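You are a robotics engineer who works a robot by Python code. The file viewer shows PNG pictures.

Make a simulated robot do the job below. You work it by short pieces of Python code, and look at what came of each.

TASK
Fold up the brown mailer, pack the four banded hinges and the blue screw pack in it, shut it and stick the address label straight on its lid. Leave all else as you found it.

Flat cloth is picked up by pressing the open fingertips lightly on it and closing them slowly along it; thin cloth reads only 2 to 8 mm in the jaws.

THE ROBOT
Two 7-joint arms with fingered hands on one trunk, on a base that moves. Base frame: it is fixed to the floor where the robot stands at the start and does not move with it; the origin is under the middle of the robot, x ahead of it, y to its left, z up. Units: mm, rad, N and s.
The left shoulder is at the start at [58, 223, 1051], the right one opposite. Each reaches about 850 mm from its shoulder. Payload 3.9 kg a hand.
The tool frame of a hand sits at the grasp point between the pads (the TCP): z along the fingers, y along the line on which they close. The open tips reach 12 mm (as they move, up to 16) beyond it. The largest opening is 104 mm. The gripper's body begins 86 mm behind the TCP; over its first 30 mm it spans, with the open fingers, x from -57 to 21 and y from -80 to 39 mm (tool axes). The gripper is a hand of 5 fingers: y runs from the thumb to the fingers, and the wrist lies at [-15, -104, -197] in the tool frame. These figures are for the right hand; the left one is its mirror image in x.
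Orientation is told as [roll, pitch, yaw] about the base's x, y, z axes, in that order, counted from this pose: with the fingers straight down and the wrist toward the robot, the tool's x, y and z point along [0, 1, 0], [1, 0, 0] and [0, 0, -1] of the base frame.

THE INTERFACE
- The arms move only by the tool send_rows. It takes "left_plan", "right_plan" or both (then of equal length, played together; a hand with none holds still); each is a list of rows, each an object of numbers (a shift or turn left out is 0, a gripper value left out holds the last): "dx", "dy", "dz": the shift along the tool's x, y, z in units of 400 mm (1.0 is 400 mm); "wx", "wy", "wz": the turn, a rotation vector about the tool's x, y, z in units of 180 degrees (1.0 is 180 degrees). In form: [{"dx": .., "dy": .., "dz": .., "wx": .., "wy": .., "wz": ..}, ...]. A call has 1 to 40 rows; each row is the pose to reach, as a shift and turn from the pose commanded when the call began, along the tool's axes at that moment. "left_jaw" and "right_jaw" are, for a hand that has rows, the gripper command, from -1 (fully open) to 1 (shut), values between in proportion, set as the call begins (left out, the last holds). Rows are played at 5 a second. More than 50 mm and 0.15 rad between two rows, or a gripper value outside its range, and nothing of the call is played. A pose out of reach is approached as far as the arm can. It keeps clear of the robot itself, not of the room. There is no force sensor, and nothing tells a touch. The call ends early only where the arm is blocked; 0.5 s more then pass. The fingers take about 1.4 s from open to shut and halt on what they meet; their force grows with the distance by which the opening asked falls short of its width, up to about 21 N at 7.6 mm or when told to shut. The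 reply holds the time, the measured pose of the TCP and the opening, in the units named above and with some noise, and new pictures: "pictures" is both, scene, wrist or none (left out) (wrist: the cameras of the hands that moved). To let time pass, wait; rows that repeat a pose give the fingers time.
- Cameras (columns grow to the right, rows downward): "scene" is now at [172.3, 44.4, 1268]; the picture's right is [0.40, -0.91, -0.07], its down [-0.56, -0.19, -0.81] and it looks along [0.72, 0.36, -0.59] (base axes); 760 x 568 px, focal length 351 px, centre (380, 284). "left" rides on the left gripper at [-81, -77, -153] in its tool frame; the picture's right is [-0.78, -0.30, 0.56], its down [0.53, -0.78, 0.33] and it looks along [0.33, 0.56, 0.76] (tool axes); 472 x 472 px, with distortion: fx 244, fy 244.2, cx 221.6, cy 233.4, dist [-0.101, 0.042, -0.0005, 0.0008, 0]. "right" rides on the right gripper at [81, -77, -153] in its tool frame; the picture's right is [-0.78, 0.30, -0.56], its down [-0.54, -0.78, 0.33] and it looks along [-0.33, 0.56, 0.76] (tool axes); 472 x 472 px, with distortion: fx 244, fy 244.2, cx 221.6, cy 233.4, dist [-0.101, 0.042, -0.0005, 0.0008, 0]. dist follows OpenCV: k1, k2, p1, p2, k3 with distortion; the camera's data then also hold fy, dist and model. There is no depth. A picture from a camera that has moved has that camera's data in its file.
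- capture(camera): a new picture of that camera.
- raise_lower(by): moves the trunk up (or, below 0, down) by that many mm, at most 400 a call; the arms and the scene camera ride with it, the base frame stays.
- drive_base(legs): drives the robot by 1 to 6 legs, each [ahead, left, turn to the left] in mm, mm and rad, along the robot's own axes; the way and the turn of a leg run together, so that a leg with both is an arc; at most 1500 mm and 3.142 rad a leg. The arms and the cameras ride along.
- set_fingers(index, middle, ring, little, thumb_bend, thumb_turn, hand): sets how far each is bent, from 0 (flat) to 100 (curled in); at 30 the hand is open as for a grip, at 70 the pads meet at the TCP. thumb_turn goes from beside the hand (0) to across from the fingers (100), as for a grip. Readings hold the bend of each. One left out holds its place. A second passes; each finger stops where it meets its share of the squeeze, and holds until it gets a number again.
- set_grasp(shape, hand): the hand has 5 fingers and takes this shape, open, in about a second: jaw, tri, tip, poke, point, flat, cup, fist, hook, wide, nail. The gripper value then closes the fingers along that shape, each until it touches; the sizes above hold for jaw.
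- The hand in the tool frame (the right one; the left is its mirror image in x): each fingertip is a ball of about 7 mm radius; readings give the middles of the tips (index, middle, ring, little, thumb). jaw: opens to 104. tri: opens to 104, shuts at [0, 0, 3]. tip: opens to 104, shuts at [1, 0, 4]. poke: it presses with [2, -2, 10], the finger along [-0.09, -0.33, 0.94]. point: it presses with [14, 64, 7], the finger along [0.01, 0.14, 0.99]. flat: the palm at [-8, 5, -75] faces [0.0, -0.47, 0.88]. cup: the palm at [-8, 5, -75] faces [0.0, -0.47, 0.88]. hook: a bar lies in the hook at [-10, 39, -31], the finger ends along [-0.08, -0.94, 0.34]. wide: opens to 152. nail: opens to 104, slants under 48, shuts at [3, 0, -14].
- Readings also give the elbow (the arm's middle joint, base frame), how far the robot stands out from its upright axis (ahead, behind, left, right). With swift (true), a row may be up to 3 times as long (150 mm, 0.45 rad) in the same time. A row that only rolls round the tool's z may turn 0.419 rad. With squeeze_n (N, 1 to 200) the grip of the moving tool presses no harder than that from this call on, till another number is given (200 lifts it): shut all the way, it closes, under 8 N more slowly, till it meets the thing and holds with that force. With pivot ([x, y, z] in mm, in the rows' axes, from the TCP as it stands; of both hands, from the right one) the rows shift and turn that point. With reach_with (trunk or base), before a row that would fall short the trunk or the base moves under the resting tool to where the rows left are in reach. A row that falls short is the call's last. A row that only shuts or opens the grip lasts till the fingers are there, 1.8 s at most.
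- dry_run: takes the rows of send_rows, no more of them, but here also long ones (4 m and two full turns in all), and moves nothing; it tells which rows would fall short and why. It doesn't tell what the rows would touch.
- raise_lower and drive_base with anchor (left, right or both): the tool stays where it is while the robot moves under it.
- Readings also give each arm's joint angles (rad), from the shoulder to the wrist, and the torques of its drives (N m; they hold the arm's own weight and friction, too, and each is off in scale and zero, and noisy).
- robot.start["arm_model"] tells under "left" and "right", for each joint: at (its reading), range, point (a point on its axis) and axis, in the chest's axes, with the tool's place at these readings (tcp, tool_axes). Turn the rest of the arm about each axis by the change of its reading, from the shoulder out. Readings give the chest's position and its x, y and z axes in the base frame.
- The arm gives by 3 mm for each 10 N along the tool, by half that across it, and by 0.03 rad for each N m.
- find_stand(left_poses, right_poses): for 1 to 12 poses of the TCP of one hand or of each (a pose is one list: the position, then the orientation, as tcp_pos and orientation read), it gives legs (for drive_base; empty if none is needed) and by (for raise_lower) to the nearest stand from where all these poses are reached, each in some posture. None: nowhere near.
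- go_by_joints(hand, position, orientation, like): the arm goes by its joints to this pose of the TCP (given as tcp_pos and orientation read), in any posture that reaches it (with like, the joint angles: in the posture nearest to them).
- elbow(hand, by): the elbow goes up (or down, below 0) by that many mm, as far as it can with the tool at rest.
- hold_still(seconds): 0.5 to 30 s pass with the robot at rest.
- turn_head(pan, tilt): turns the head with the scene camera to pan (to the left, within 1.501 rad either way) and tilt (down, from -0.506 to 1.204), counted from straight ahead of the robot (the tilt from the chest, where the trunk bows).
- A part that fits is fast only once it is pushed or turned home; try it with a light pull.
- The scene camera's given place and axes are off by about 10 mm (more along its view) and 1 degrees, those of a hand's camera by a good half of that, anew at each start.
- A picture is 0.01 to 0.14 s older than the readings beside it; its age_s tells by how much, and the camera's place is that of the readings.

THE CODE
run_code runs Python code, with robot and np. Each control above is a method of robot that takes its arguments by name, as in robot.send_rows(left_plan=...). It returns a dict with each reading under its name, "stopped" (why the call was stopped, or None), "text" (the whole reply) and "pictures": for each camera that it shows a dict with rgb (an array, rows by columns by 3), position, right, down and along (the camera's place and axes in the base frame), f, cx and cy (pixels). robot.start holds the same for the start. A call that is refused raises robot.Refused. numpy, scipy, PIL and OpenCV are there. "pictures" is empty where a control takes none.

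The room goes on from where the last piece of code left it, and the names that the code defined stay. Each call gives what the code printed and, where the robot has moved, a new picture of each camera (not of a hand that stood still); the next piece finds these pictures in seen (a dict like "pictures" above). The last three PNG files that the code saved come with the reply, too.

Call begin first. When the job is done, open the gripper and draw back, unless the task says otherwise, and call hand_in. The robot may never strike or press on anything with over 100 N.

Request:
begin()

```text
The code runs in /workdir/runs/start0.
time: 0.0
left_tcp_pos: [414.2, 555.6, 994.1]
left_orientation: [-0.001, 0.003, 0.001]
left_width: 103.6
left_shape: jaw
left_bend: [30.0, 30.0, 30.0, 30.0, 30.0, 97.0]
left_fingertips: [[-5.5, 57.3, 2.5], [11.0, 58.9, 4.0], [28.5, 59.5, -0.3], [42.4, 56.1, -19.0], [-0.2, -59.3, 1.5]]
left_joint angles: [0.321, 1.346, 0.579, 1.679, 1.382, -1.667, -0.016]
left_joint torques: [5.58, 15.46, 5.03, 2.12, 0.03, 0.89, 0.13]
left_elbow: [86.6, 549.5, 992.6]
right_tcp_pos: [428.2, -207.1, 968.4]
right_orientation: [-0.002, 0.001, -0.002]
right_width: 103.9
right_shape: jaw
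right_bend: [30.0, 30.0, 30.0, 30.0, 30.0, 97.0]
right_fingertips: [[6.5, 57.8, 3.0], [-11.4, 58.9, 4.9], [-28.1, 59.1, 0.0], [-43.2, 56.5, -19.0], [0.7, -58.7, 2.2]]
right_joint angles: [1.515, 0.948, -0.834, 2.32, 1.204, -1.859, 1.136]
right_joint torques: [13.07, 0.26, 4.06, -0.96, -0.62, 0.42, 0.11]
right_elbow: [258.9, -482.1, 1018.3]
trunk travel left (down, up): [-175.0, 216.0]
robot x, y, heading: [1.2, -2.0, 0.003]
stands out: [504.0, 424.0, 621.0, 554.0]
chest position: [19.3, 1.3, 1055.5]
chest axes: [[0.9859, -0.0002, -0.1673], [0.0, 1.0, -0.0011], [0.1673, 0.0011, 0.9859]]
head pan, tilt: [0.422, 0.478]
at 0 s; pictures: scene, right, left
```

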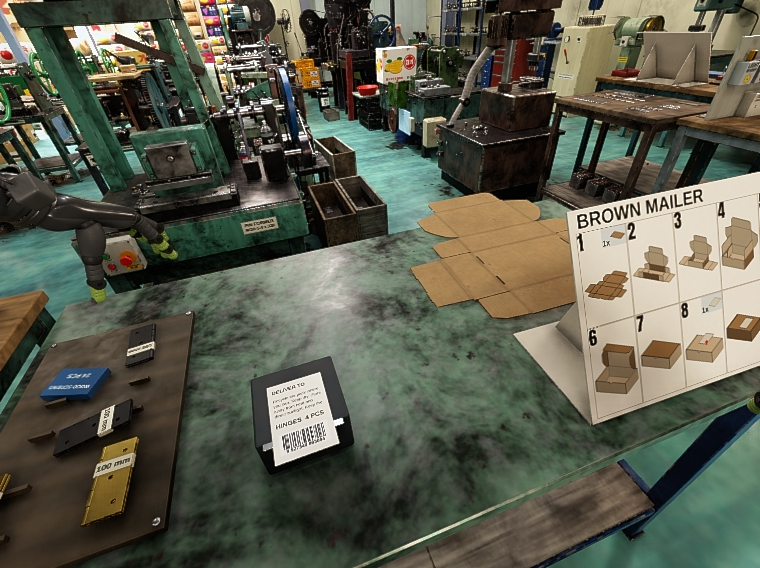

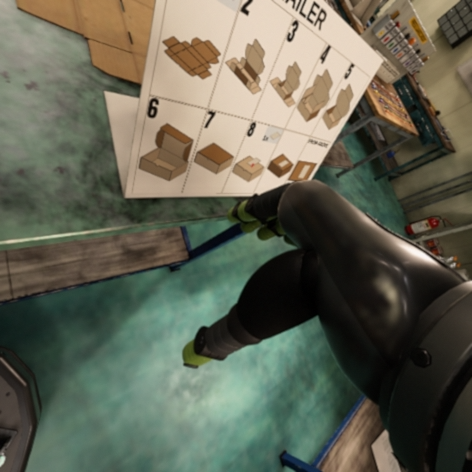

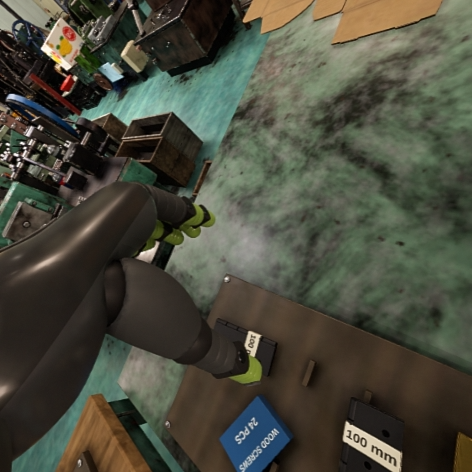

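```python
import json, time
from PIL import Image
print(robot.start.keys())
print(robot.start['arm_model'])
for k,v in robot.start['pictures'].items():
    print(k,{a:b for a,b in v.items() if a!='rgb'})
def save(p,name,box=None,s=1):
    im=Image.fromarray(p['rgb'] if isinstance(p,dict) else p)
    if box: im=im.crop(box)
    if s!=1: im=im.resize((int(im.width*s),int(im.height*s)),Image.LANCZOS)
    im.save(name)
P={}
P['s0']=robot.start['pictures']['scene']
r=robot.turn_head(pan=-0.3,tilt=0.5); P['s1']=r['pictures']['scene']; save(P['s1'],'a.png',s=2)
r=robot.turn_head(pan=0.9,tilt=0.7); P['s2']=r['pictures']['scene']; save(P['s2'],'b.png',s=2)
r=robot.turn_head(pan=0.0,tilt=0.6); P['s3']=r['pictures']['scene']; save(P['s3'],'c.png',s=2)
print(r['text'])
```

```text
dict_keys(['stopped', 'text', 'time', 'left_tcp_pos', 'left_orientation', 'left_width', 'left_shape', 'left_bend', 'left_fingertips', 'left_joint angles', 'left_joint torques', 'left_elbow', 'right_tcp_pos', 'right_orientation', 'right_width', 'right_shape', 'right_bend', 'right_fingertips', 'right_joint angles', 'right_joint torques', 'right_elbow', 'trunk travel left (down, up)', 'robot x, y, heading', 'stands out', 'chest position', 'chest axes', 'head pan, tilt', 'pictures', 'arm_model'])
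{'left': {'at': [0.32132, 1.34635, 0.57962, 1.67901, 1.38178, -1.66731, -0.01606], 'range': [[-1.15192, 2.96706], [-0.40143, 2.56563], [-2.56563, 2.56563], [0.03491, 2.51327], [-2.86234, 2.86234], [-2.00713, 2.00713], [-3.00197, 3.00197]], 'point': [[39.0, 152.4, 0.7], [39.0, 221.9, 0.8], [45.9, 317.7, -19.9], [74.5, 543.8, -52.7], [136.6, 564.9, 21.2], [262.8, 568.0, 183.6], [302.7, 568.1, 145.8]], 'axis': [[0.0002, -1.0, -0.0011], [0.9486, -0.0002, 0.3166], [-0.0703, -0.9751, 0.2101], [0.7777, -0.1855, -0.6006], [-0.6134, -0.0152, -0.7896], [0.0113, -0.9999, 0.0106], [-0.7269, -0.0009, 0.6867]], 'slides': [False, False, False, False, False, False, False], 'tcp': [398.7, 553.2, 6.6], 'tool_axes': [[-0.0002, 1.0, 0.0011], [0.9859, 0.0, 0.1673], [0.1673, 0.0011, -0.9859]]}, 'right': {'at': [1.5146, 0.94824, -0.83479, 2.31954, 1.2034, -1.85912, 1.13656], 'range': [[-1.15192, 2.96706], [-0.40143, 2.56563], [-2.56563, 2.56563], [0.03491, 2.51327], [-2.86234, 2.86234], [-2.00713, 2.00713], [-3.00197, 3.00197]], 'point': [[39.1, -154.7, 0.3], [39.1, -224.2, 0.3], [96.3, -304.1, -3.0], [242.6, -481.7, 2.1], [266.7, -403.6, 57.7], [281.4, -224.9, 158.3], [321.3, -224.9, 120.6]], 'axis': [[0.0002, -1.0, -0.0011], [-0.0554, 0.0011, -0.9985], [0.5824, -0.8122, -0.0332], [-0.5034, -0.3924, 0.7698], [0.0711, 0.8691, 0.4895], [0.6229, -0.422, 0.6587], [0.7267, 0.0002, -0.687]], 'slides': [False, False, False, False, False, False, False], 'tcp': [417.3, -209.8, -18.7], 'tool_axes': [[0.0008, 1.0, 0.0012], [0.986, -0.001, 0.1669], [0.1669, 0.001, -0.986]]}}
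scene {'position': array([ 172.3,   44.4, 1268. ]), 'right': array([ 0.4043, -0.9121, -0.0676]), 'down': array([-0.5622, -0.1895, -0.805 ]), 'along': array([ 0.7215,  0.3635, -0.5894]), 'f': 350.6, 'cx': 380.0, 'cy': 284.0, 'age_s': 0.039}
right {'position': array([ 352.3, -125.7, 1120.5]), 'right': array([ 0.2969, -0.7753,  0.5575]), 'down': array([-0.778 , -0.5349, -0.3296]), 'along': array([ 0.5537, -0.3358, -0.762 ]), 'f': 244.0, 'cx': 221.6, 'cy': 233.4, 'fy': 244.2, 'dist': array([-0.101 ,  0.042 , -0.0005,  0.0008,  0.    ]), 'model': 'radial', 'age_s': 0.027}
left {'position': array([ 336.9,  473.3, 1146.1]), 'right': array([-0.2973, -0.7768, -0.555 ]), 'down': array([-0.7771,  0.5347, -0.332 ]), 'along': array([ 0.5548,  0.3326, -0.7627]), 'f': 244.0, 'cx': 221.6, 'cy': 233.4, 'fy': 244.2, 'dist': array([-0.101 ,  0.042 , -0.0005,  0.0008,  0.    ]), 'model': 'radial', 'age_s': 0.038}
time: 4.9
left_tcp_pos: [414.5, 555.4, 994.0]
left_orientation: [-0.001, 0.003, 0.001]
left_width: 103.6
left_shape: jaw
left_bend: [30.0, 30.0, 30.0, 30.0, 30.0, 97.0]
left_fingertips: [[-5.5, 57.3, 2.5], [11.0, 58.9, 4.0], [28.5, 59.5, -0.3], [42.4, 56.1, -19.0], [-0.2, -59.3, 1.5]]
left_joint angles: [0.321, 1.347, 0.576, 1.677, 1.384, -1.665, -0.016]
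left_joint torques: [6.15, 15.64, 5.78, 2.22, 0.03, 0.85, -0.01]
left_elbow: [86.6, 549.5, 992.6]
right_tcp_pos: [428.5, -207.4, 968.7]
right_orientation: [-0.002, 0.001, -0.002]
right_width: 103.9
right_shape: jaw
right_bend: [30.0, 30.0, 30.0, 30.0, 30.0, 97.0]
right_fingertips: [[6.5, 57.8, 3.0], [-11.4, 58.9, 4.9], [-28.1, 59.1, 0.0], [-43.2, 56.5, -19.0], [0.7, -58.7, 2.2]]
right_joint angles: [1.515, 0.948, -0.836, 2.318, 1.204, -1.861, 1.134]
right_joint torques: [12.98, 0.37, 3.91, -1.06, -0.61, 0.41, 0.1]
right_elbow: [257.1, -482.0, 1020.4]
trunk travel left (down, up): [-175.0, 216.0]
robot x, y, heading: [1.2, -2.0, 0.003]
stands out: [505.0, 424.0, 621.0, 554.0]
chest position: [19.3, 1.3, 1055.5]
chest axes: [[0.9859, -0.0002, -0.1673], [0.0, 1.0, -0.0011], [0.1673, 0.0011, 0.9859]]
head pan, tilt: [0.0, 0.602]
at 5 s; pictures: scene, a.png, b.png, c.png
```

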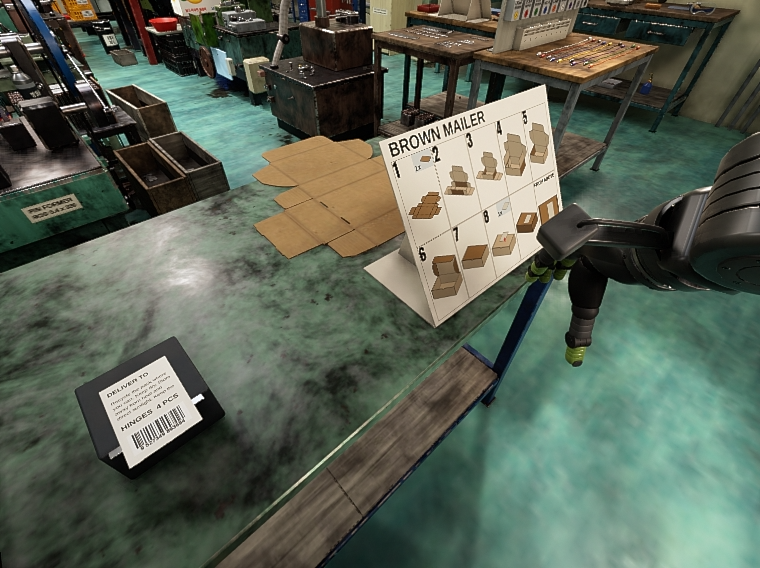

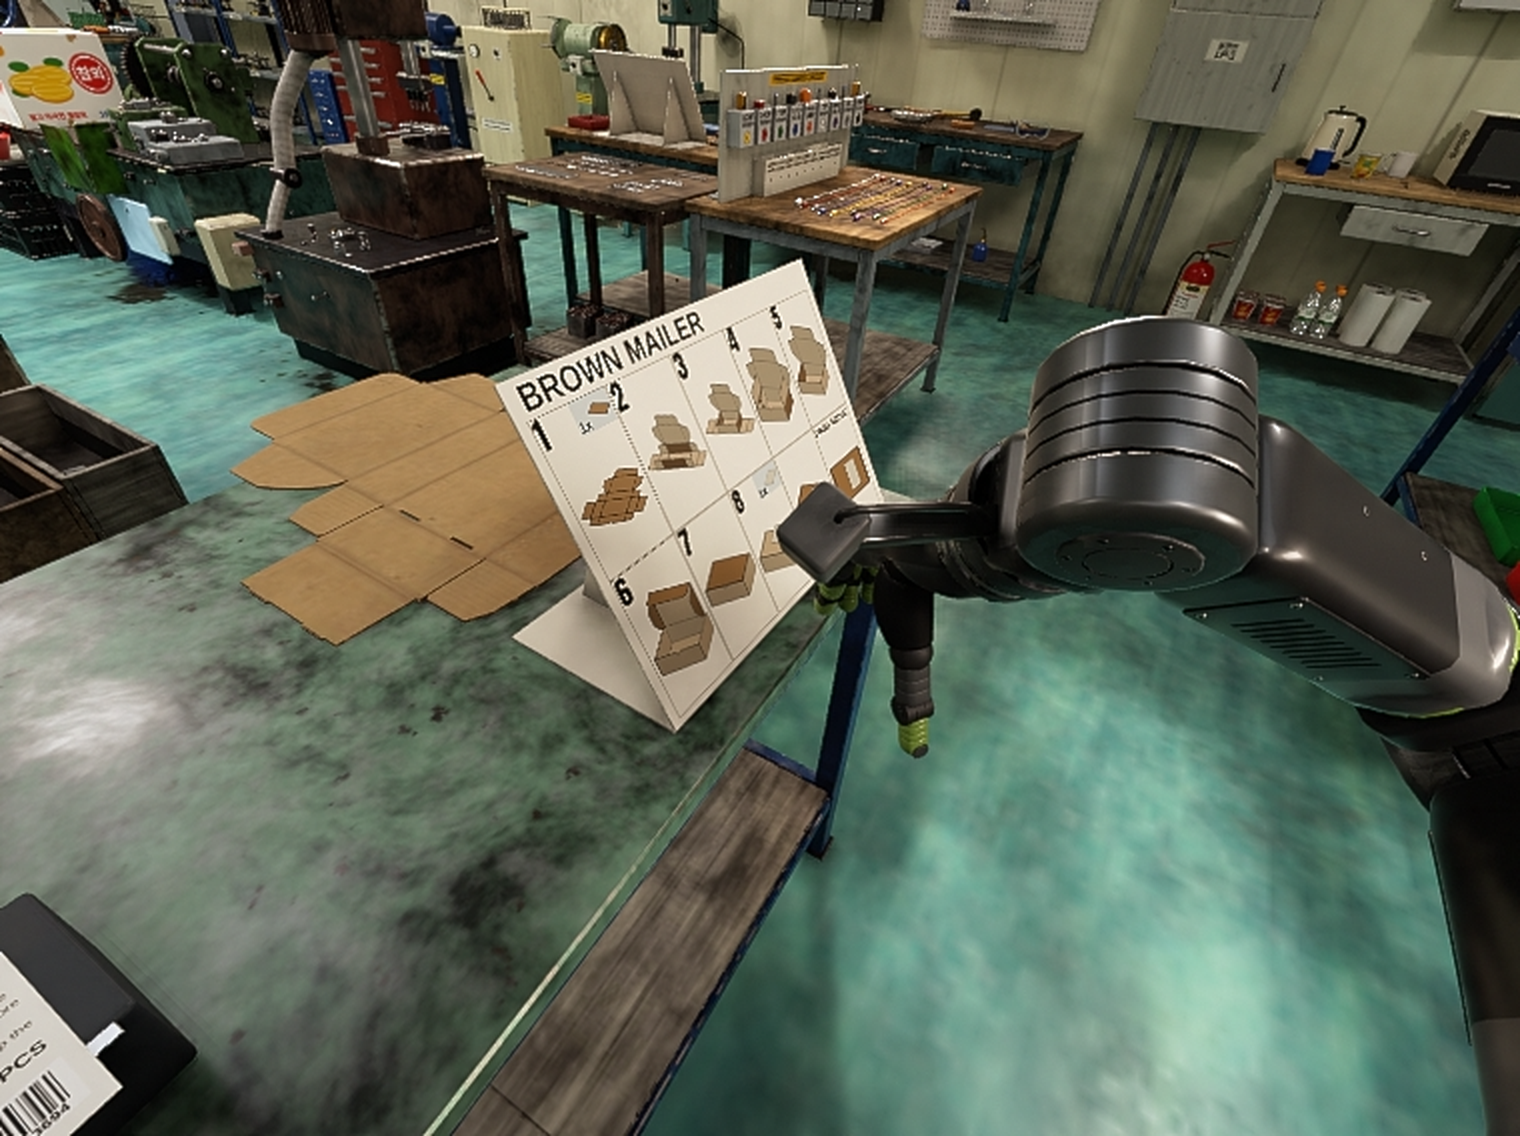

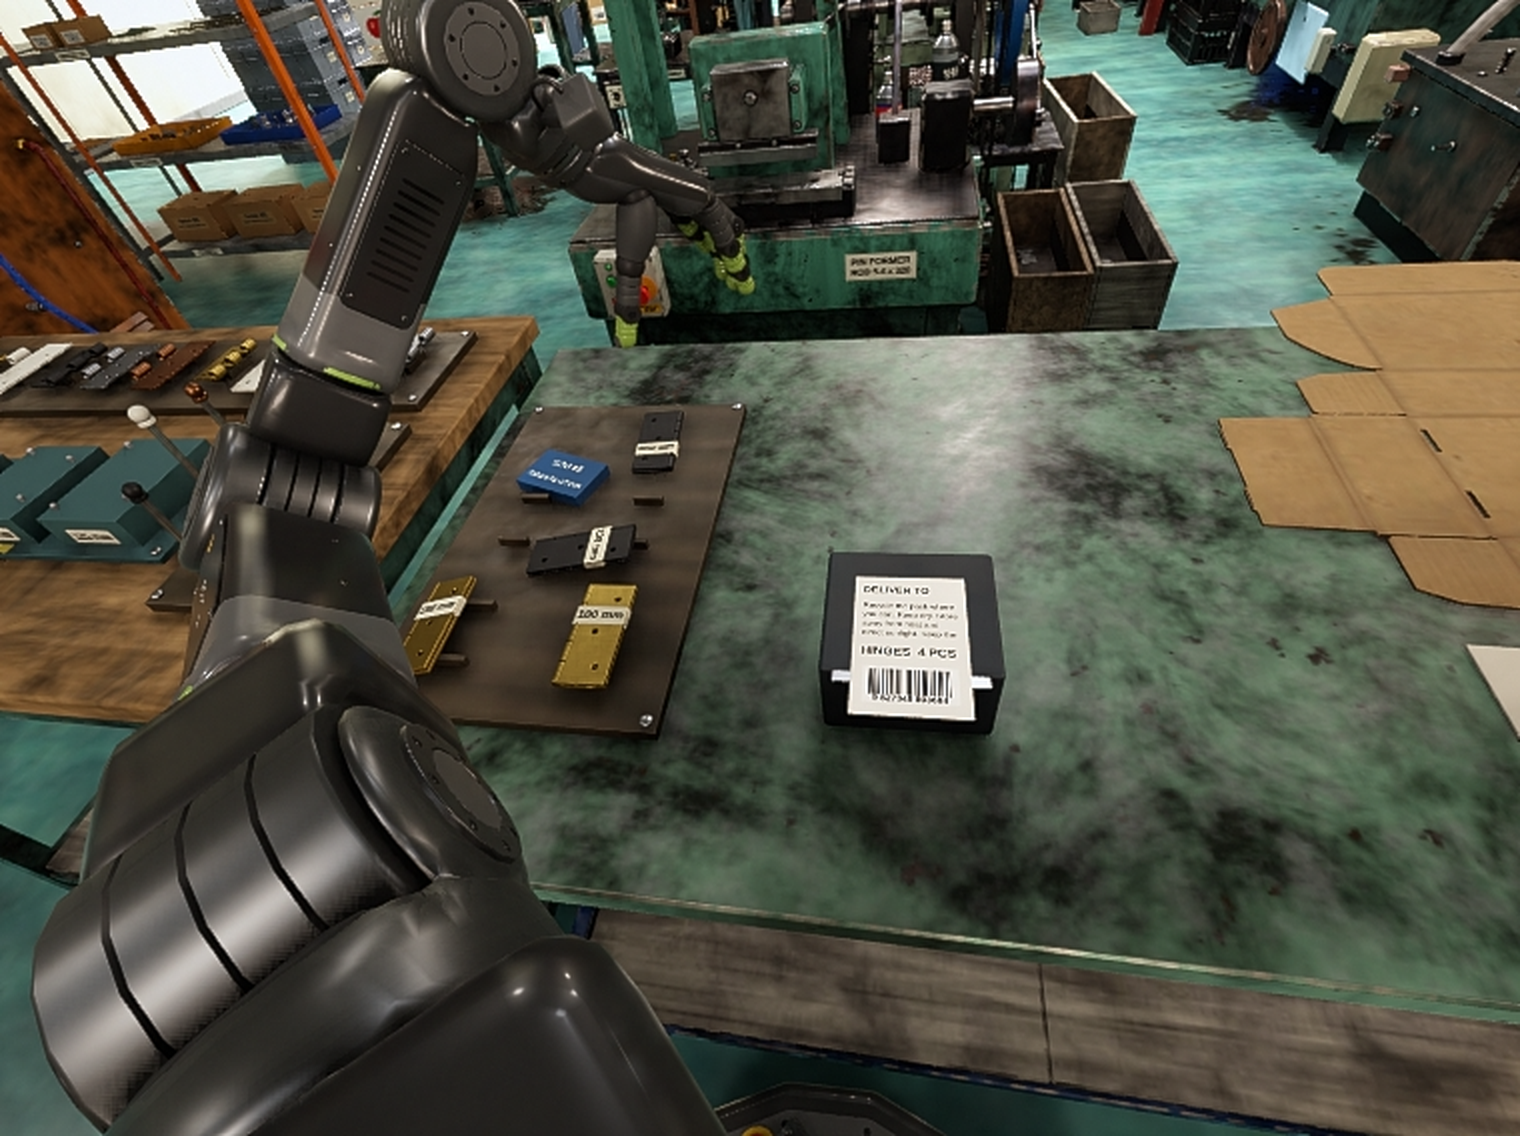

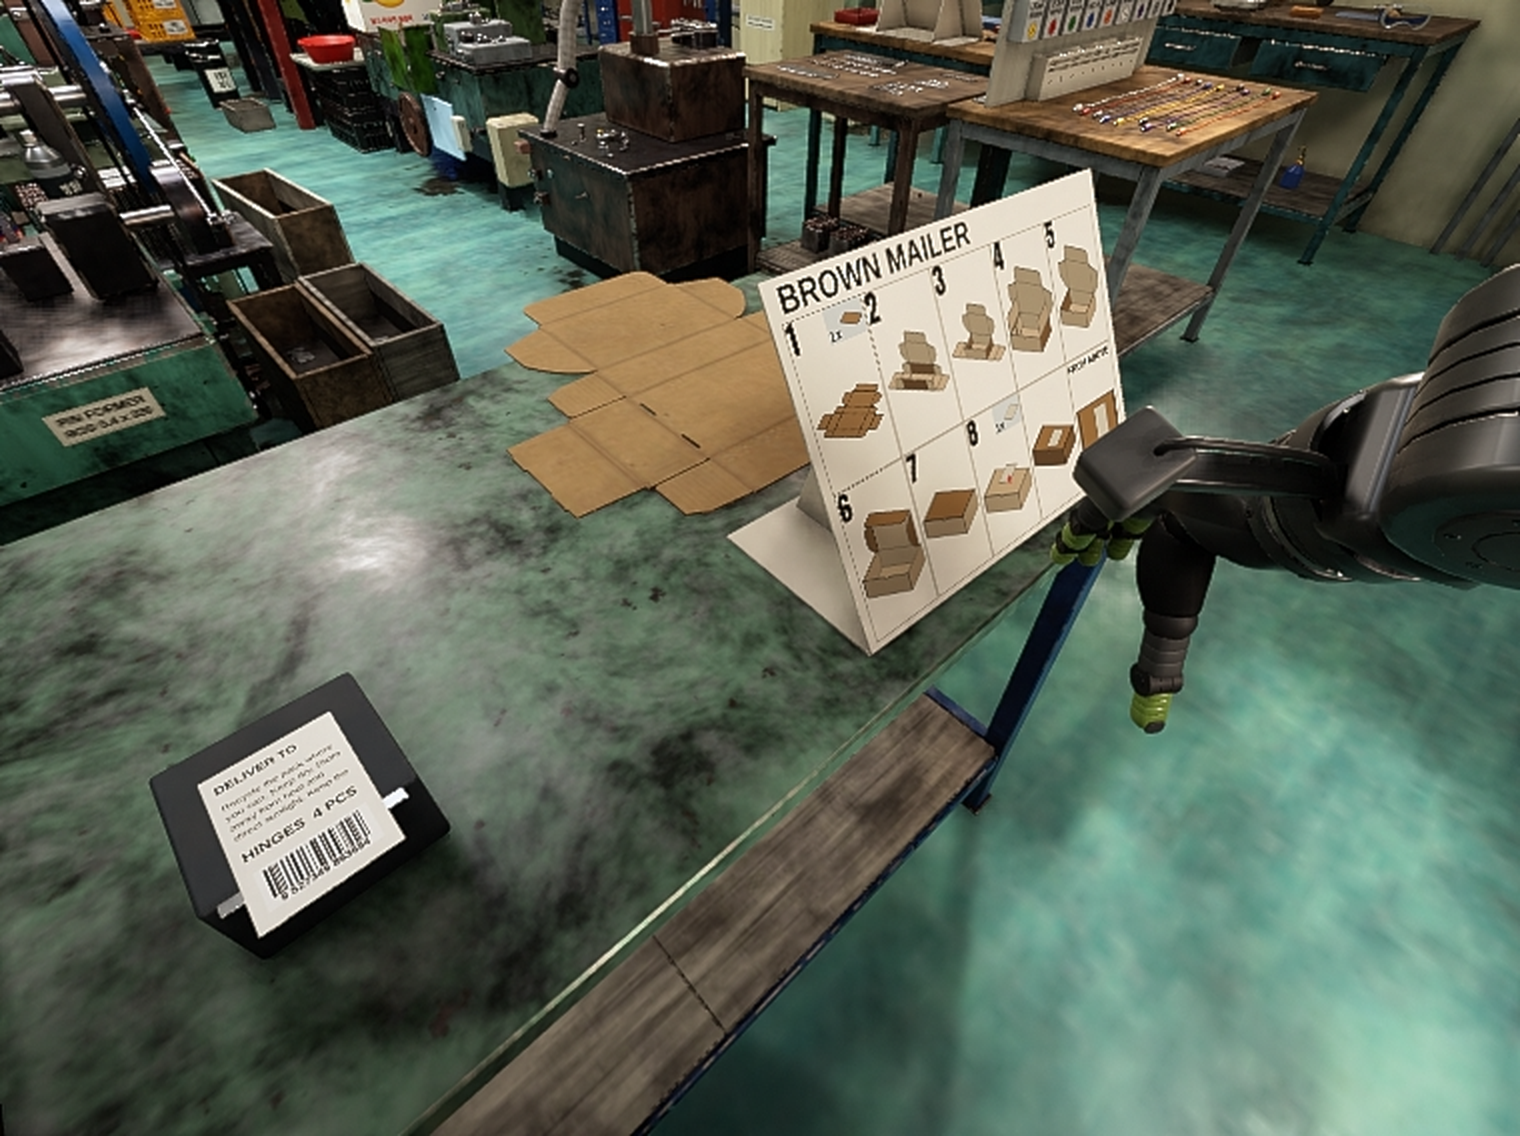

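```python
import cv2
from scipy.spatial.transform import Rotation as Rot
np.set_printoptions(precision=3,suppress=True,linewidth=150)
def KD(p):
    K=np.array([[p['f'],0,p['cx']],[0,p.get('fy',p['f']),p['cy']],[0,0,1.]])
    return K,np.array(p.get('dist',np.zeros(5)),float)
def camR(p): return np.array([p['right'],p['down'],p['along']],float).T
def ray(p,u,v):
    K,D=KD(p)
    q=cv2.undistortPointsIter(np.array([[[u,v]]],float),K,D,None,None,(3,50,1e-9))[0,0]
    d=camR(p)@np.array([q[0],q[1],1]); return np.array(p['position'],float),d/np.linalg.norm(d)
def hit(p,u,v,z):
    o,d=ray(p,u,v); return o+d*(z-o[2])/d[2]
def proj(p,X):
    X=np.atleast_2d(np.array(X,float)); K,D=KD(p)
    c=(X-p['position'])@camR(p)
    return cv2.projectPoints(c,np.zeros(3),np.zeros(3),K,D)[0][:,0]
def tri(*obs):
    A=np.zeros((3,3));b=np.zeros(3);rs=[]
    for p,u,v in obs:
        o,d=ray(p,u,v);M=np.eye(3)-np.outer(d,d);A+=M;b+=M@o;rs.append((o,M))
    X=np.linalg.solve(A,b); return X,[round(float(np.linalg.norm(M@(X-o))),1) for o,M in rs]
P['r0']=robot.start['pictures']['right'];P['l0']=robot.start['pictures']['left']
print(tri((P['s0'],592,424),(P['r0'],125,197)))
print(tri((P['s0'],514,334),(P['r0'],104,91)))
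print(tri((P['s0'],190,314),(P['l0'],227,279)))
print(tri((P['s0'],411,268),(P['l0'],332,43)))
save(P['r0'],'a.png',s=2.5);save(P['l0'],'b.png',s=2.5)
```

```text
(array([ 576.22 , -101.216,  745.45 ]), [2.8, 2.8])
(array([722.307,  36.084, 764.662]), [0.9, 0.9])
(array([485.57 , 626.005, 838.314]), [0.6, 0.6])
(array([781.033, 271.534, 830.924]), [2.2, 2.2])
at 5 s; pictures: a.png, b.png
```

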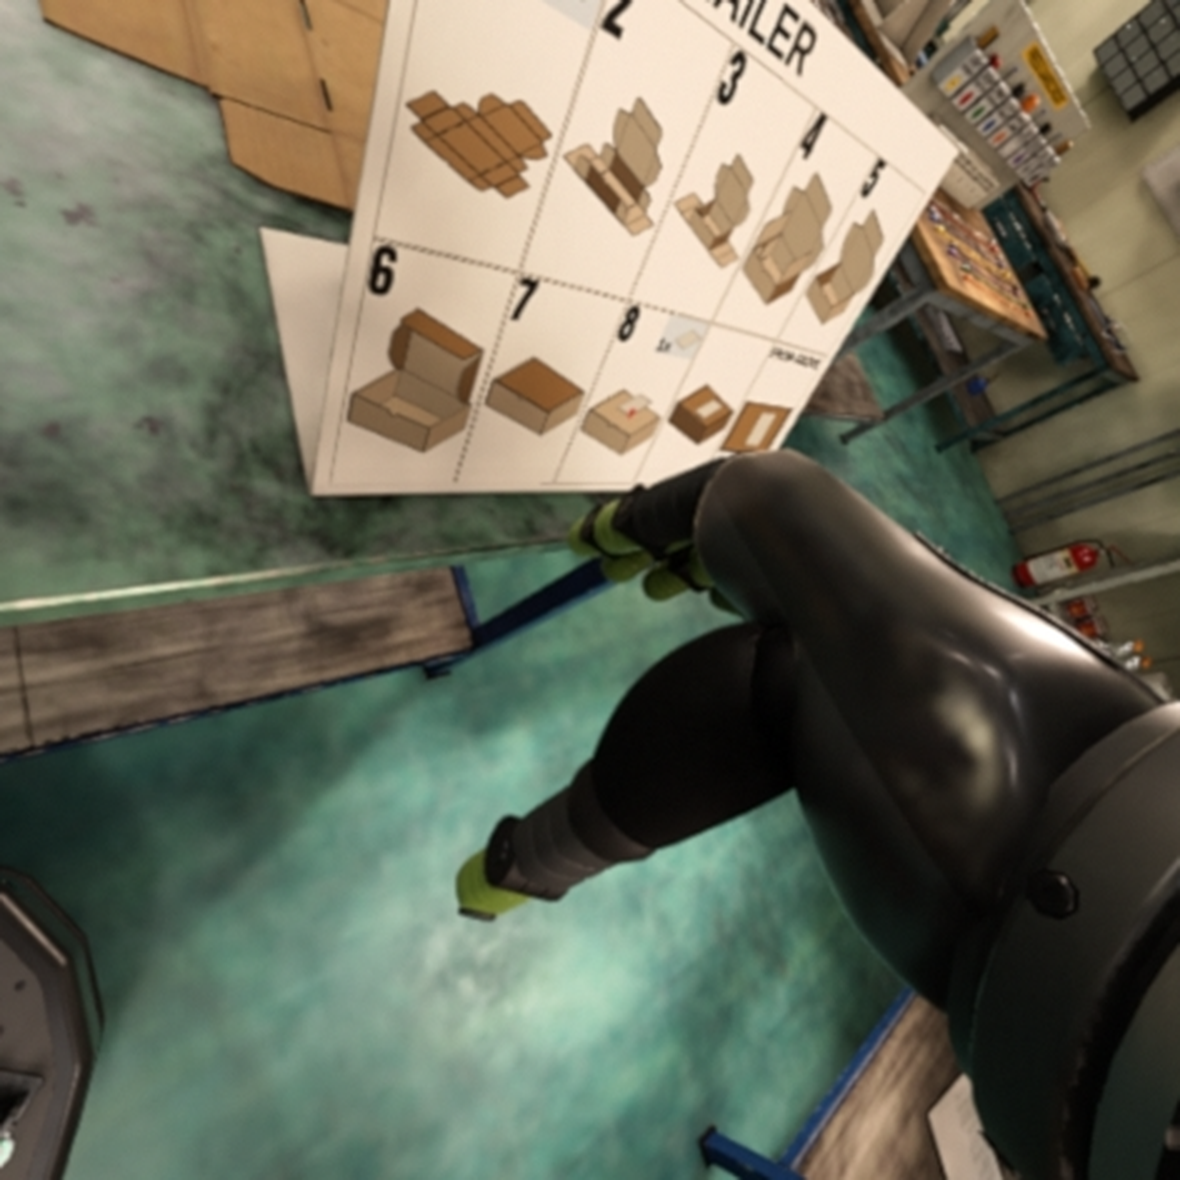

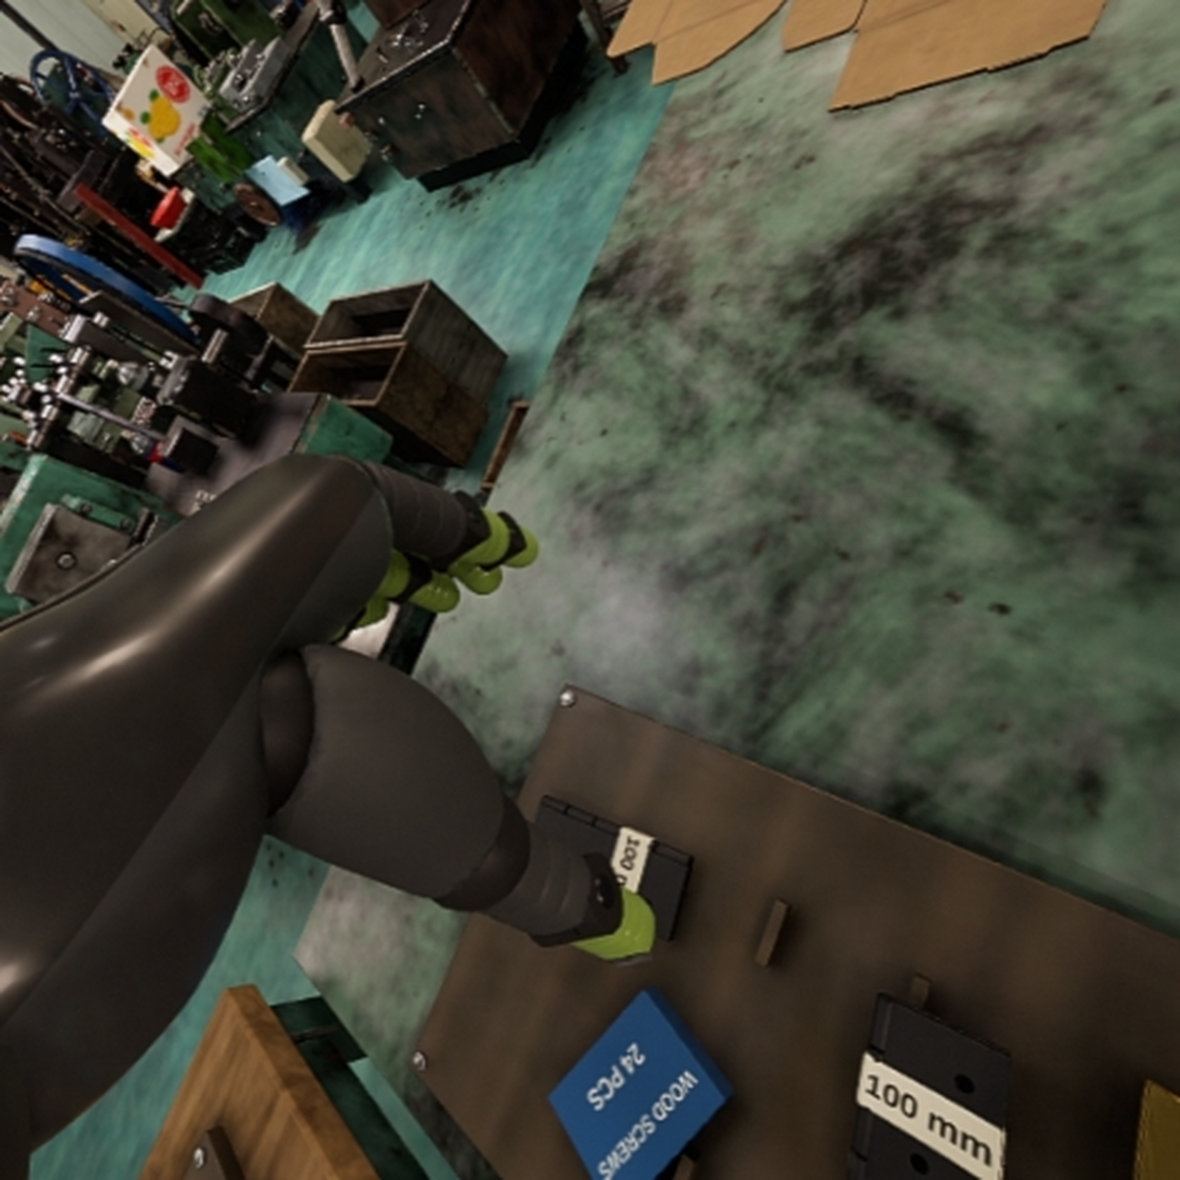

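```python
z=800
for n,(k,u,v) in dict(e1=('s2',270,442),e2=('s2',755,500),e3=('s3',210,560),e4=('s3',510,300),b1=('s2',279,176),b2=('s2',630,165),b3=('s3',2,272),b4=('s3',250,183),
   card1=('s3',435,327),card2=('s3',364,269),disp1=('s2',412,363),disp2=('s2',496,366),tr1=('s2',329,368),tr2=('s2',372,203),tr3=('s2',267,204),
   m1=('s3',254,224),m2=('s3',289,258),m3=('s3',345,257),m4=('s3',253,175),m5=('s3',318,135),m6=('s3',366,142)).items():
    print(n,hit(P[k],u,v,z))
```

```text
e1 [ 79.715 337.251 800.   ]
e2 [439.584 -56.055 800.   ]
e3 [236.642 175.738 800.   ]
e4 [ 604.138 -230.204  800.   ]
b1 [423.732 983.399 800.   ]
b2 [989.884 334.812 800.   ]
b3 [676.602 730.508 800.   ]
b4 [1028.858  346.235  800.   ]
card1 [542.57  -89.748 800.   ]
card2 [686.648  32.563 800.   ]
disp1 [294.241 296.765 800.   ]
disp2 [376.607 212.564 800.   ]
tr1 [198.2   375.582 800.   ]
tr2 [512.41  673.541 800.   ]
tr3 [335.677 878.114 800.   ]
m1 [839.252 286.541 800.   ]
m2 [719.727 184.985 800.   ]
m3 [723.103  72.251 800.   ]
m4 [1073.738  349.995  800.   ]
m5 [1355.207  207.687  800.   ]
m6 [1298.33    46.676  800.   ]
at 5 s; pictures: none, as the robot has not moved
```

```python
r=robot.turn_head(pan=0.6,tilt=1.2); P['s4']=r['pictures']['scene']; save(P['s4'],'a.png',s=1.5)
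r=robot.turn_head(pan=-1.45,tilt=0.9); P['s5']=r['pictures']['scene']; save(P['s5'],'b.png',s=1.5)
r=robot.turn_head(pan=-0.6,tilt=1.2); P['s6']=r['pictures']['scene']; save(P['s6'],'c.png',s=1.5)
```

```text
at 10 s; pictures: scene, a.png, b.png, c.png
```

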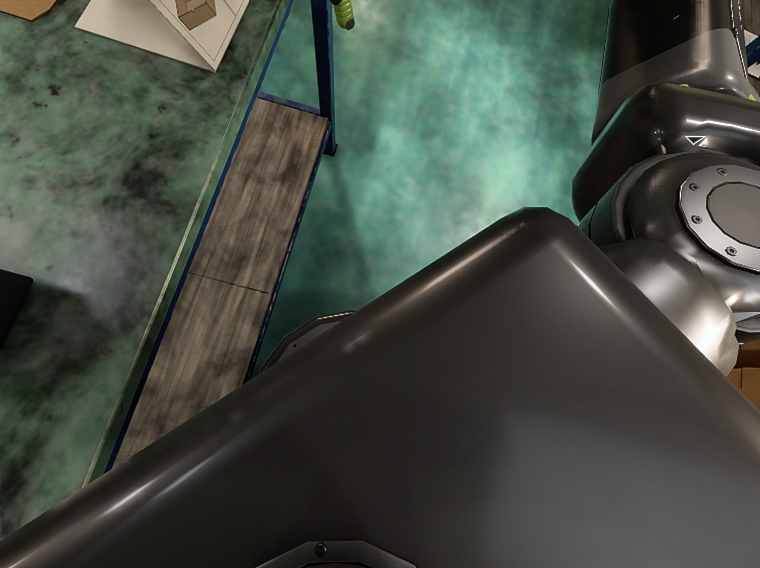

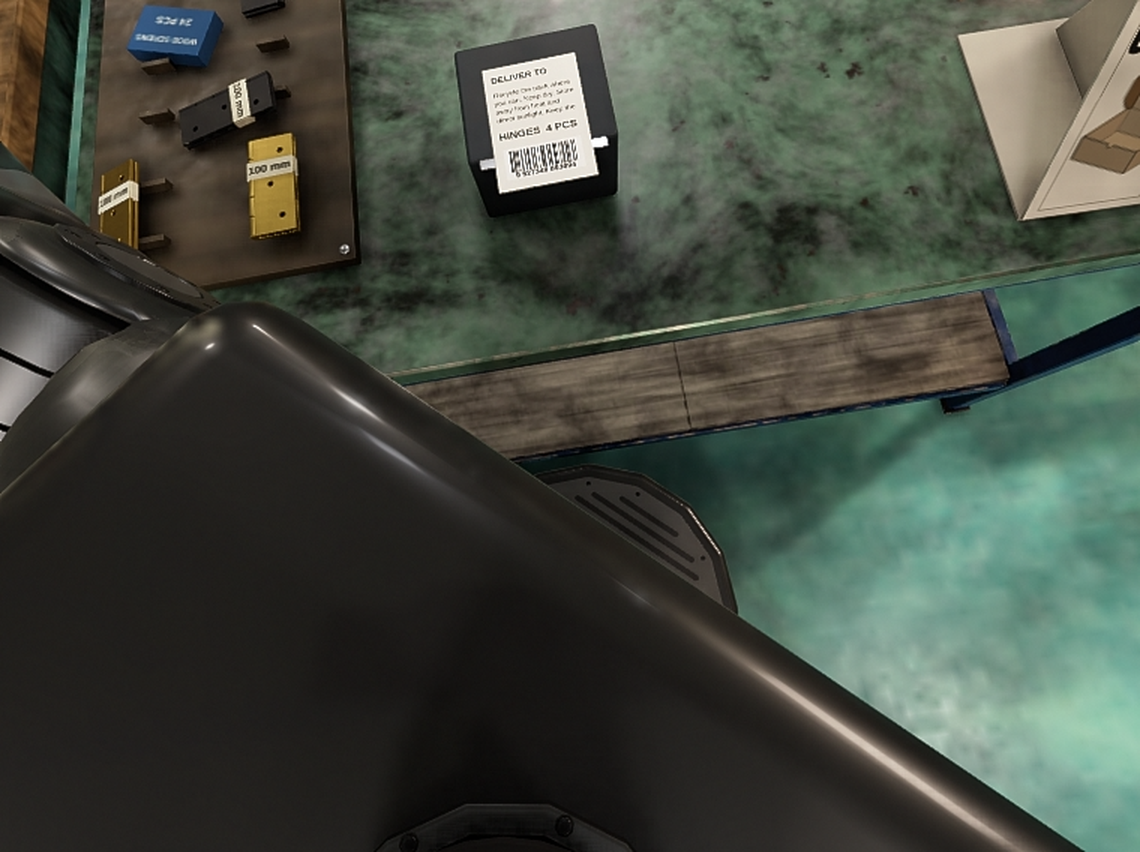

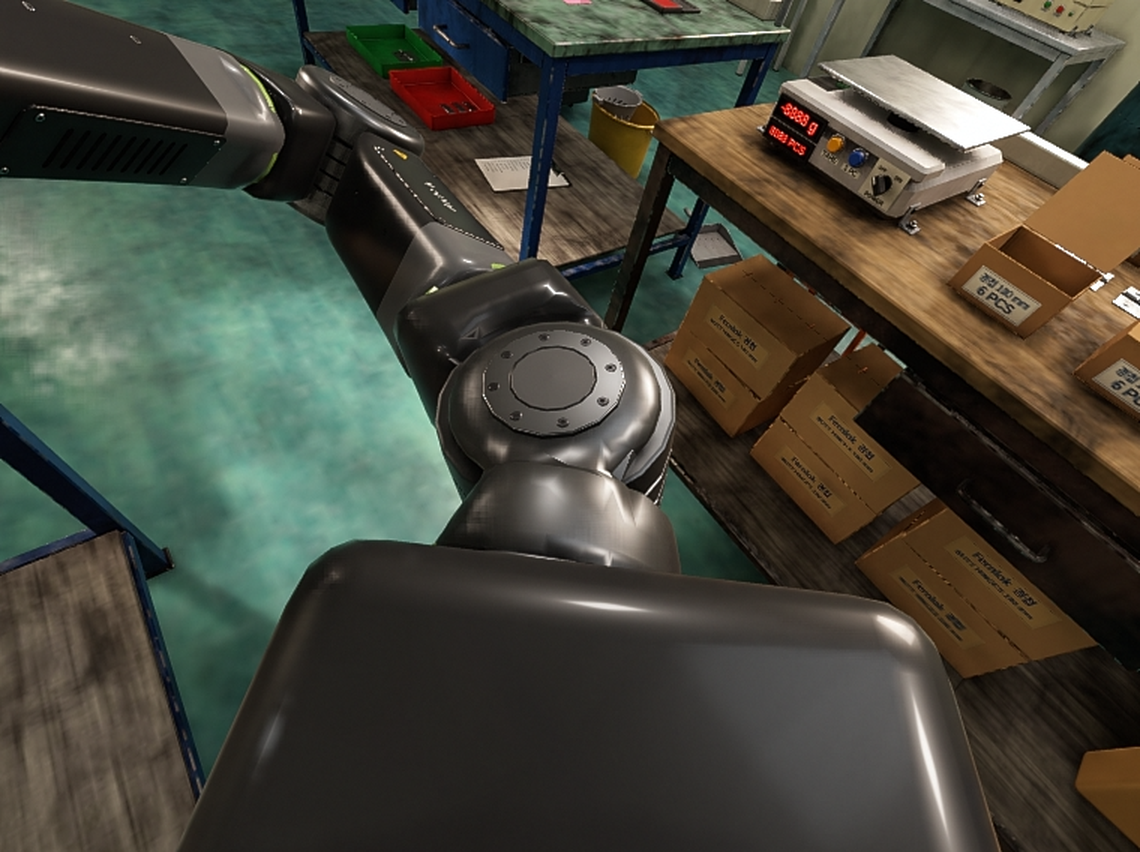

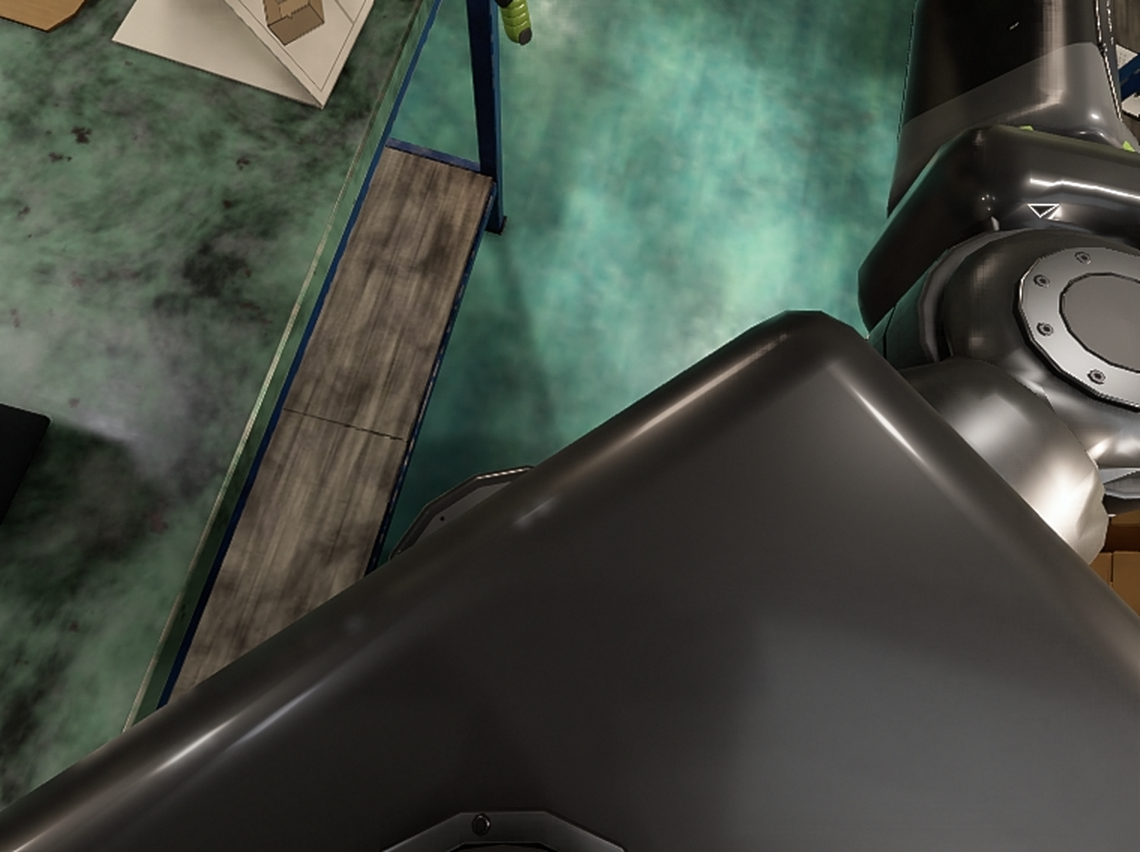

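```python
th=0.746
def T(X): 
    c,s=np.cos(th),np.sin(th); return np.array([c*X[0]+s*X[1],-s*X[0]+c*X[1],X[2]])
for n,(k,u,v,z) in dict(c=('s5',655/1.5,128/1.5,800),c2=('s5',1140/1.5,480/1.5,800),c3=('s5',550/1.5,50/1.5,800),leg=('s5',165/1.5,565/1.5,0),leg2=('s4',955/1.5,410/1.5,0),
  b1=('s4',590/1.5,466/1.5,200),b2=('s4',675/1.5,492/1.5,200),b3=('s4',725/1.5,560/1.5,200),b4=('s4',737/1.5,610/1.5,200),b0=('s4',540/1.5,475/1.5,200),sh=('s4',690/1.5,432/1.5,200),sh2=('s4',1005/1.5,385/1.5,200)).items():
    X=hit(P[k],u,v,z);print(n,X,T(X))
print(tri((P['r0'],30,396),(P['s4'],675/1.5,492/1.5)))
```

```text
c [  -25.882 -1218.691   800.   ] [-846.142 -877.452  800.   ]
c2 [-673.693 -527.874  800.   ] [-853.039   69.564  800.   ]
c3 [  230.817 -1501.767   800.   ] [ -849.745 -1259.569   800.   ]
leg [ 829.829 -451.547   -0.   ] [ 302.966 -894.831   -0.   ]
leg2 [ 788.708 -417.003    0.   ] [ 296.212 -841.552    0.   ]
b1 [216.087 170.606 200.   ] [274.488 -21.365 200.   ]
b2 [262.973   8.178 200.   ] [ 198.68  -172.476  200.   ]
b3 [ 206.877 -131.711  200.   ] [  62.54  -237.139  200.   ]
b4 [ 143.701 -192.843  200.   ] [ -25.349 -239.157  200.   ]
b0 [147.667 242.7   200.   ] [273.17   78.019 200.   ]
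sh [377.9    44.911 200.   ] [ 308.015 -223.5    200.   ]
sh2 [ 769.58  -395.583  200.   ] [ 296.702 -812.839  200.   ]
(array([233.141, -70.594, 443.732]), [85.6, 85.6])
at 10 s; pictures: none, as the robot has not moved
```

```python
th=0.746
RT=Rot.from_euler('z',th).as_matrix()   # table->base
R0=np.array([[0,1,0],[1,0,0],[0,0,-1.]]).T
def ori2R(o): return RT.T@Rot.from_euler('xyz',o).as_matrix()@R0     # tool axes in table frame
def R2ori(R): return Rot.from_matrix(RT@R@R0.T).as_euler('xyz')
def RR(roll=0,pitch=0,yaw=0): return Rot.from_euler('xyz',[roll,pitch,yaw],degrees=True).as_matrix()@R0
def rpy(R): return Rot.from_matrix(R@R0.T).as_euler('xyz',degrees=True)
S={'last':None}
CMD={}
def meas(h,r=None):
    r=r or S['last']; return RT.T@np.array(r[h+'_tcp_pos'],float),ori2R(r[h+'_orientation'])
def upd(r,sync=()):
    S['last']=r
    for h in sync: CMD[h]=meas(h,r)
    if r.get('stopped'): print('STOPPED:',r['stopped'])
    return r
def tpic(p):
    q=dict(p)
    for k in ('position','right','down','along'): q[k]=RT.T@np.array(p[k],float)
    return q
def base():
    b=S['last']['robot x, y, heading']; return (RT.T@np.array([b[0],b[1],0]))[:2],b[2]-th
def st(*hs):
    r=S['last']
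    for h in hs or ('left','right'):
        p,R=meas(h); e=p-CMD[h][0]; er=Rot.from_matrix(R@CMD[h][1].T).as_rotvec(degrees=True)
        print(f"{h}: p={p.round(1)} rpy={rpy(R).round(1)} err={e.round(1)} rot={er.round(1)} w={r[h+'_width']} elbow={(RT.T@np.array(r[h+'_elbow'])).round()}")
        print('    q',r[h+'_joint angles'],'bend',r[h+'_bend'])
    print('  t',r['time'],'base',base(),'chest',(RT.T@np.array(r['chest position'])).round(),r['trunk travel left (down, up)'])
def relrow(h,p,R):
    p0,Rc=CMD[h]; d=Rc.T@(np.array(p,float)-p0)/400; w=Rot.from_matrix(Rc.T@R).as_rotvec()/np.pi
    return dict(dx=float(d[0]),dy=float(d[1]),dz=float(d[2]),wx=float(w[0]),wy=float(w[1]),wz=float(w[2]))
def interp(a,b,t):
    rv=Rot.from_matrix(a[1].T@b[1]).as_rotvec()
    return a[0]+(b[0]-a[0])*t, a[1]@Rot.from_rotvec(rv*t).as_matrix()
def nrows(a,b,step,astep):
    return max(1,int(np.ceil(max(np.linalg.norm(b[0]-a[0])/step,Rot.from_matrix(a[1].T@b[1]).magnitude()/astep)-1e-6)))
def mkpath(left=None,right=None,step=30,astep=0.12):
    W={h:w for h,w in (('left',left),('right',right)) if w is not None}
    for h in W:
        if isinstance(W[h],tuple): W[h]=[W[h]]
    n=max(len(w) for w in W.values()); cur={h:CMD[h] for h in W}; out={h:[] for h in W}
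    for i in range(n):
        nx={}
        for h in W:
            w=W[h][min(i,len(W[h])-1)]
            nx[h]=(cur[h][0] if w[0] is None else np.array(w[0],float),cur[h][1] if w[1] is None else w[1])
        m=max(nrows(cur[h],nx[h],step,astep) for h in W)
        for h in W: out[h]+=[interp(cur[h],nx[h],(k+1)/m) for k in range(m)]
        cur=nx
    return out
def play(out,lj=None,rj=None,**kw):
    n=len(next(iter(out.values())))
    for i in range(0,n,40):
        a={h+'_plan':[relrow(h,*w) for w in out[h][i:i+40]] for h in out}
        if lj is not None: a['left_jaw']=lj
        if rj is not None: a['right_jaw']=rj
        r=robot.send_rows(**a,**kw); upd(r)
        if r.get('stopped'):
            for h in out: CMD[h]=meas(h)
            return False
        for h in out: CMD[h]=out[h][i:i+40][-1]
    return True
def go(left=None,right=None,step=30,astep=0.12,**kw): return play(mkpath(left,right,step,astep),**kw)
def dry(left=None,right=None):
    out=mkpath(left,right,1e4,10)
    r=robot.dry_run(**{h+'_plan':[relrow(h,*w) for w in out[h]] for h in out}); print(r['text']); return r
def cap(c):
    r=robot.capture(camera=c); return tpic(r['pictures'][c])
def head(pan,tilt):
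    r=upd(robot.turn_head(pan=pan,tilt=tilt)); return tpic(r['pictures']['scene'])
upd(robot.hold_still(seconds=0.5),('left','right')); st()
for k in P: P[k]=tpic(P[k])
Ti=lambda X: RT.T@np.array(X,float)
dry(left=(Ti([380,250,1060]),None),right=(Ti([380,-230,1060]),None))
```

```text
left: p=[681.4 126.6 994. ] rpy=[ -0.1   0.2 -42.7] err=[0. 0. 0.] rot=[0. 0. 0.] w=103.6 elbow=[437. 345. 993.]
    q [0.321, 1.347, 0.576, 1.677, 1.384, -1.665, -0.016] bend [30.0, 30.0, 30.0, 30.0, 30.0, 97.0]
right: p=[ 173.9 -443.1  968.7] rpy=[ -0.1   0.1 -42.9] err=[0. 0. 0.] rot=[0. 0. 0.] w=103.9 elbow=[-138. -528. 1020.]
    q [1.515, 0.948, -0.836, 2.318, 1.204, -1.861, 1.134] bend [30.0, 30.0, 30.0, 30.0, 30.0, 97.0]
  t 10.7 base (array([-0.476, -2.283]), -0.743) chest [  15.  -12. 1056.] [-175.0, 216.0]
every row is in reach
left fingertips at the last pose, as now bent (base frame): [[436.0, 243.0, 1059.0], [437.0, 260.0, 1058.0], [438.0, 277.0, 1062.0], [435.0, 292.0, 1081.0], [319.0, 249.0, 1060.0]]
right fingertips at the last pose, as now bent (base frame): [[437.0, -226.0, 1057.0], [438.0, -243.0, 1056.0], [438.0, -260.0, 1060.0], [436.0, -275.0, 1079.0], [320.0, -231.0, 1058.0]]
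at 11 s; pictures: scene
```

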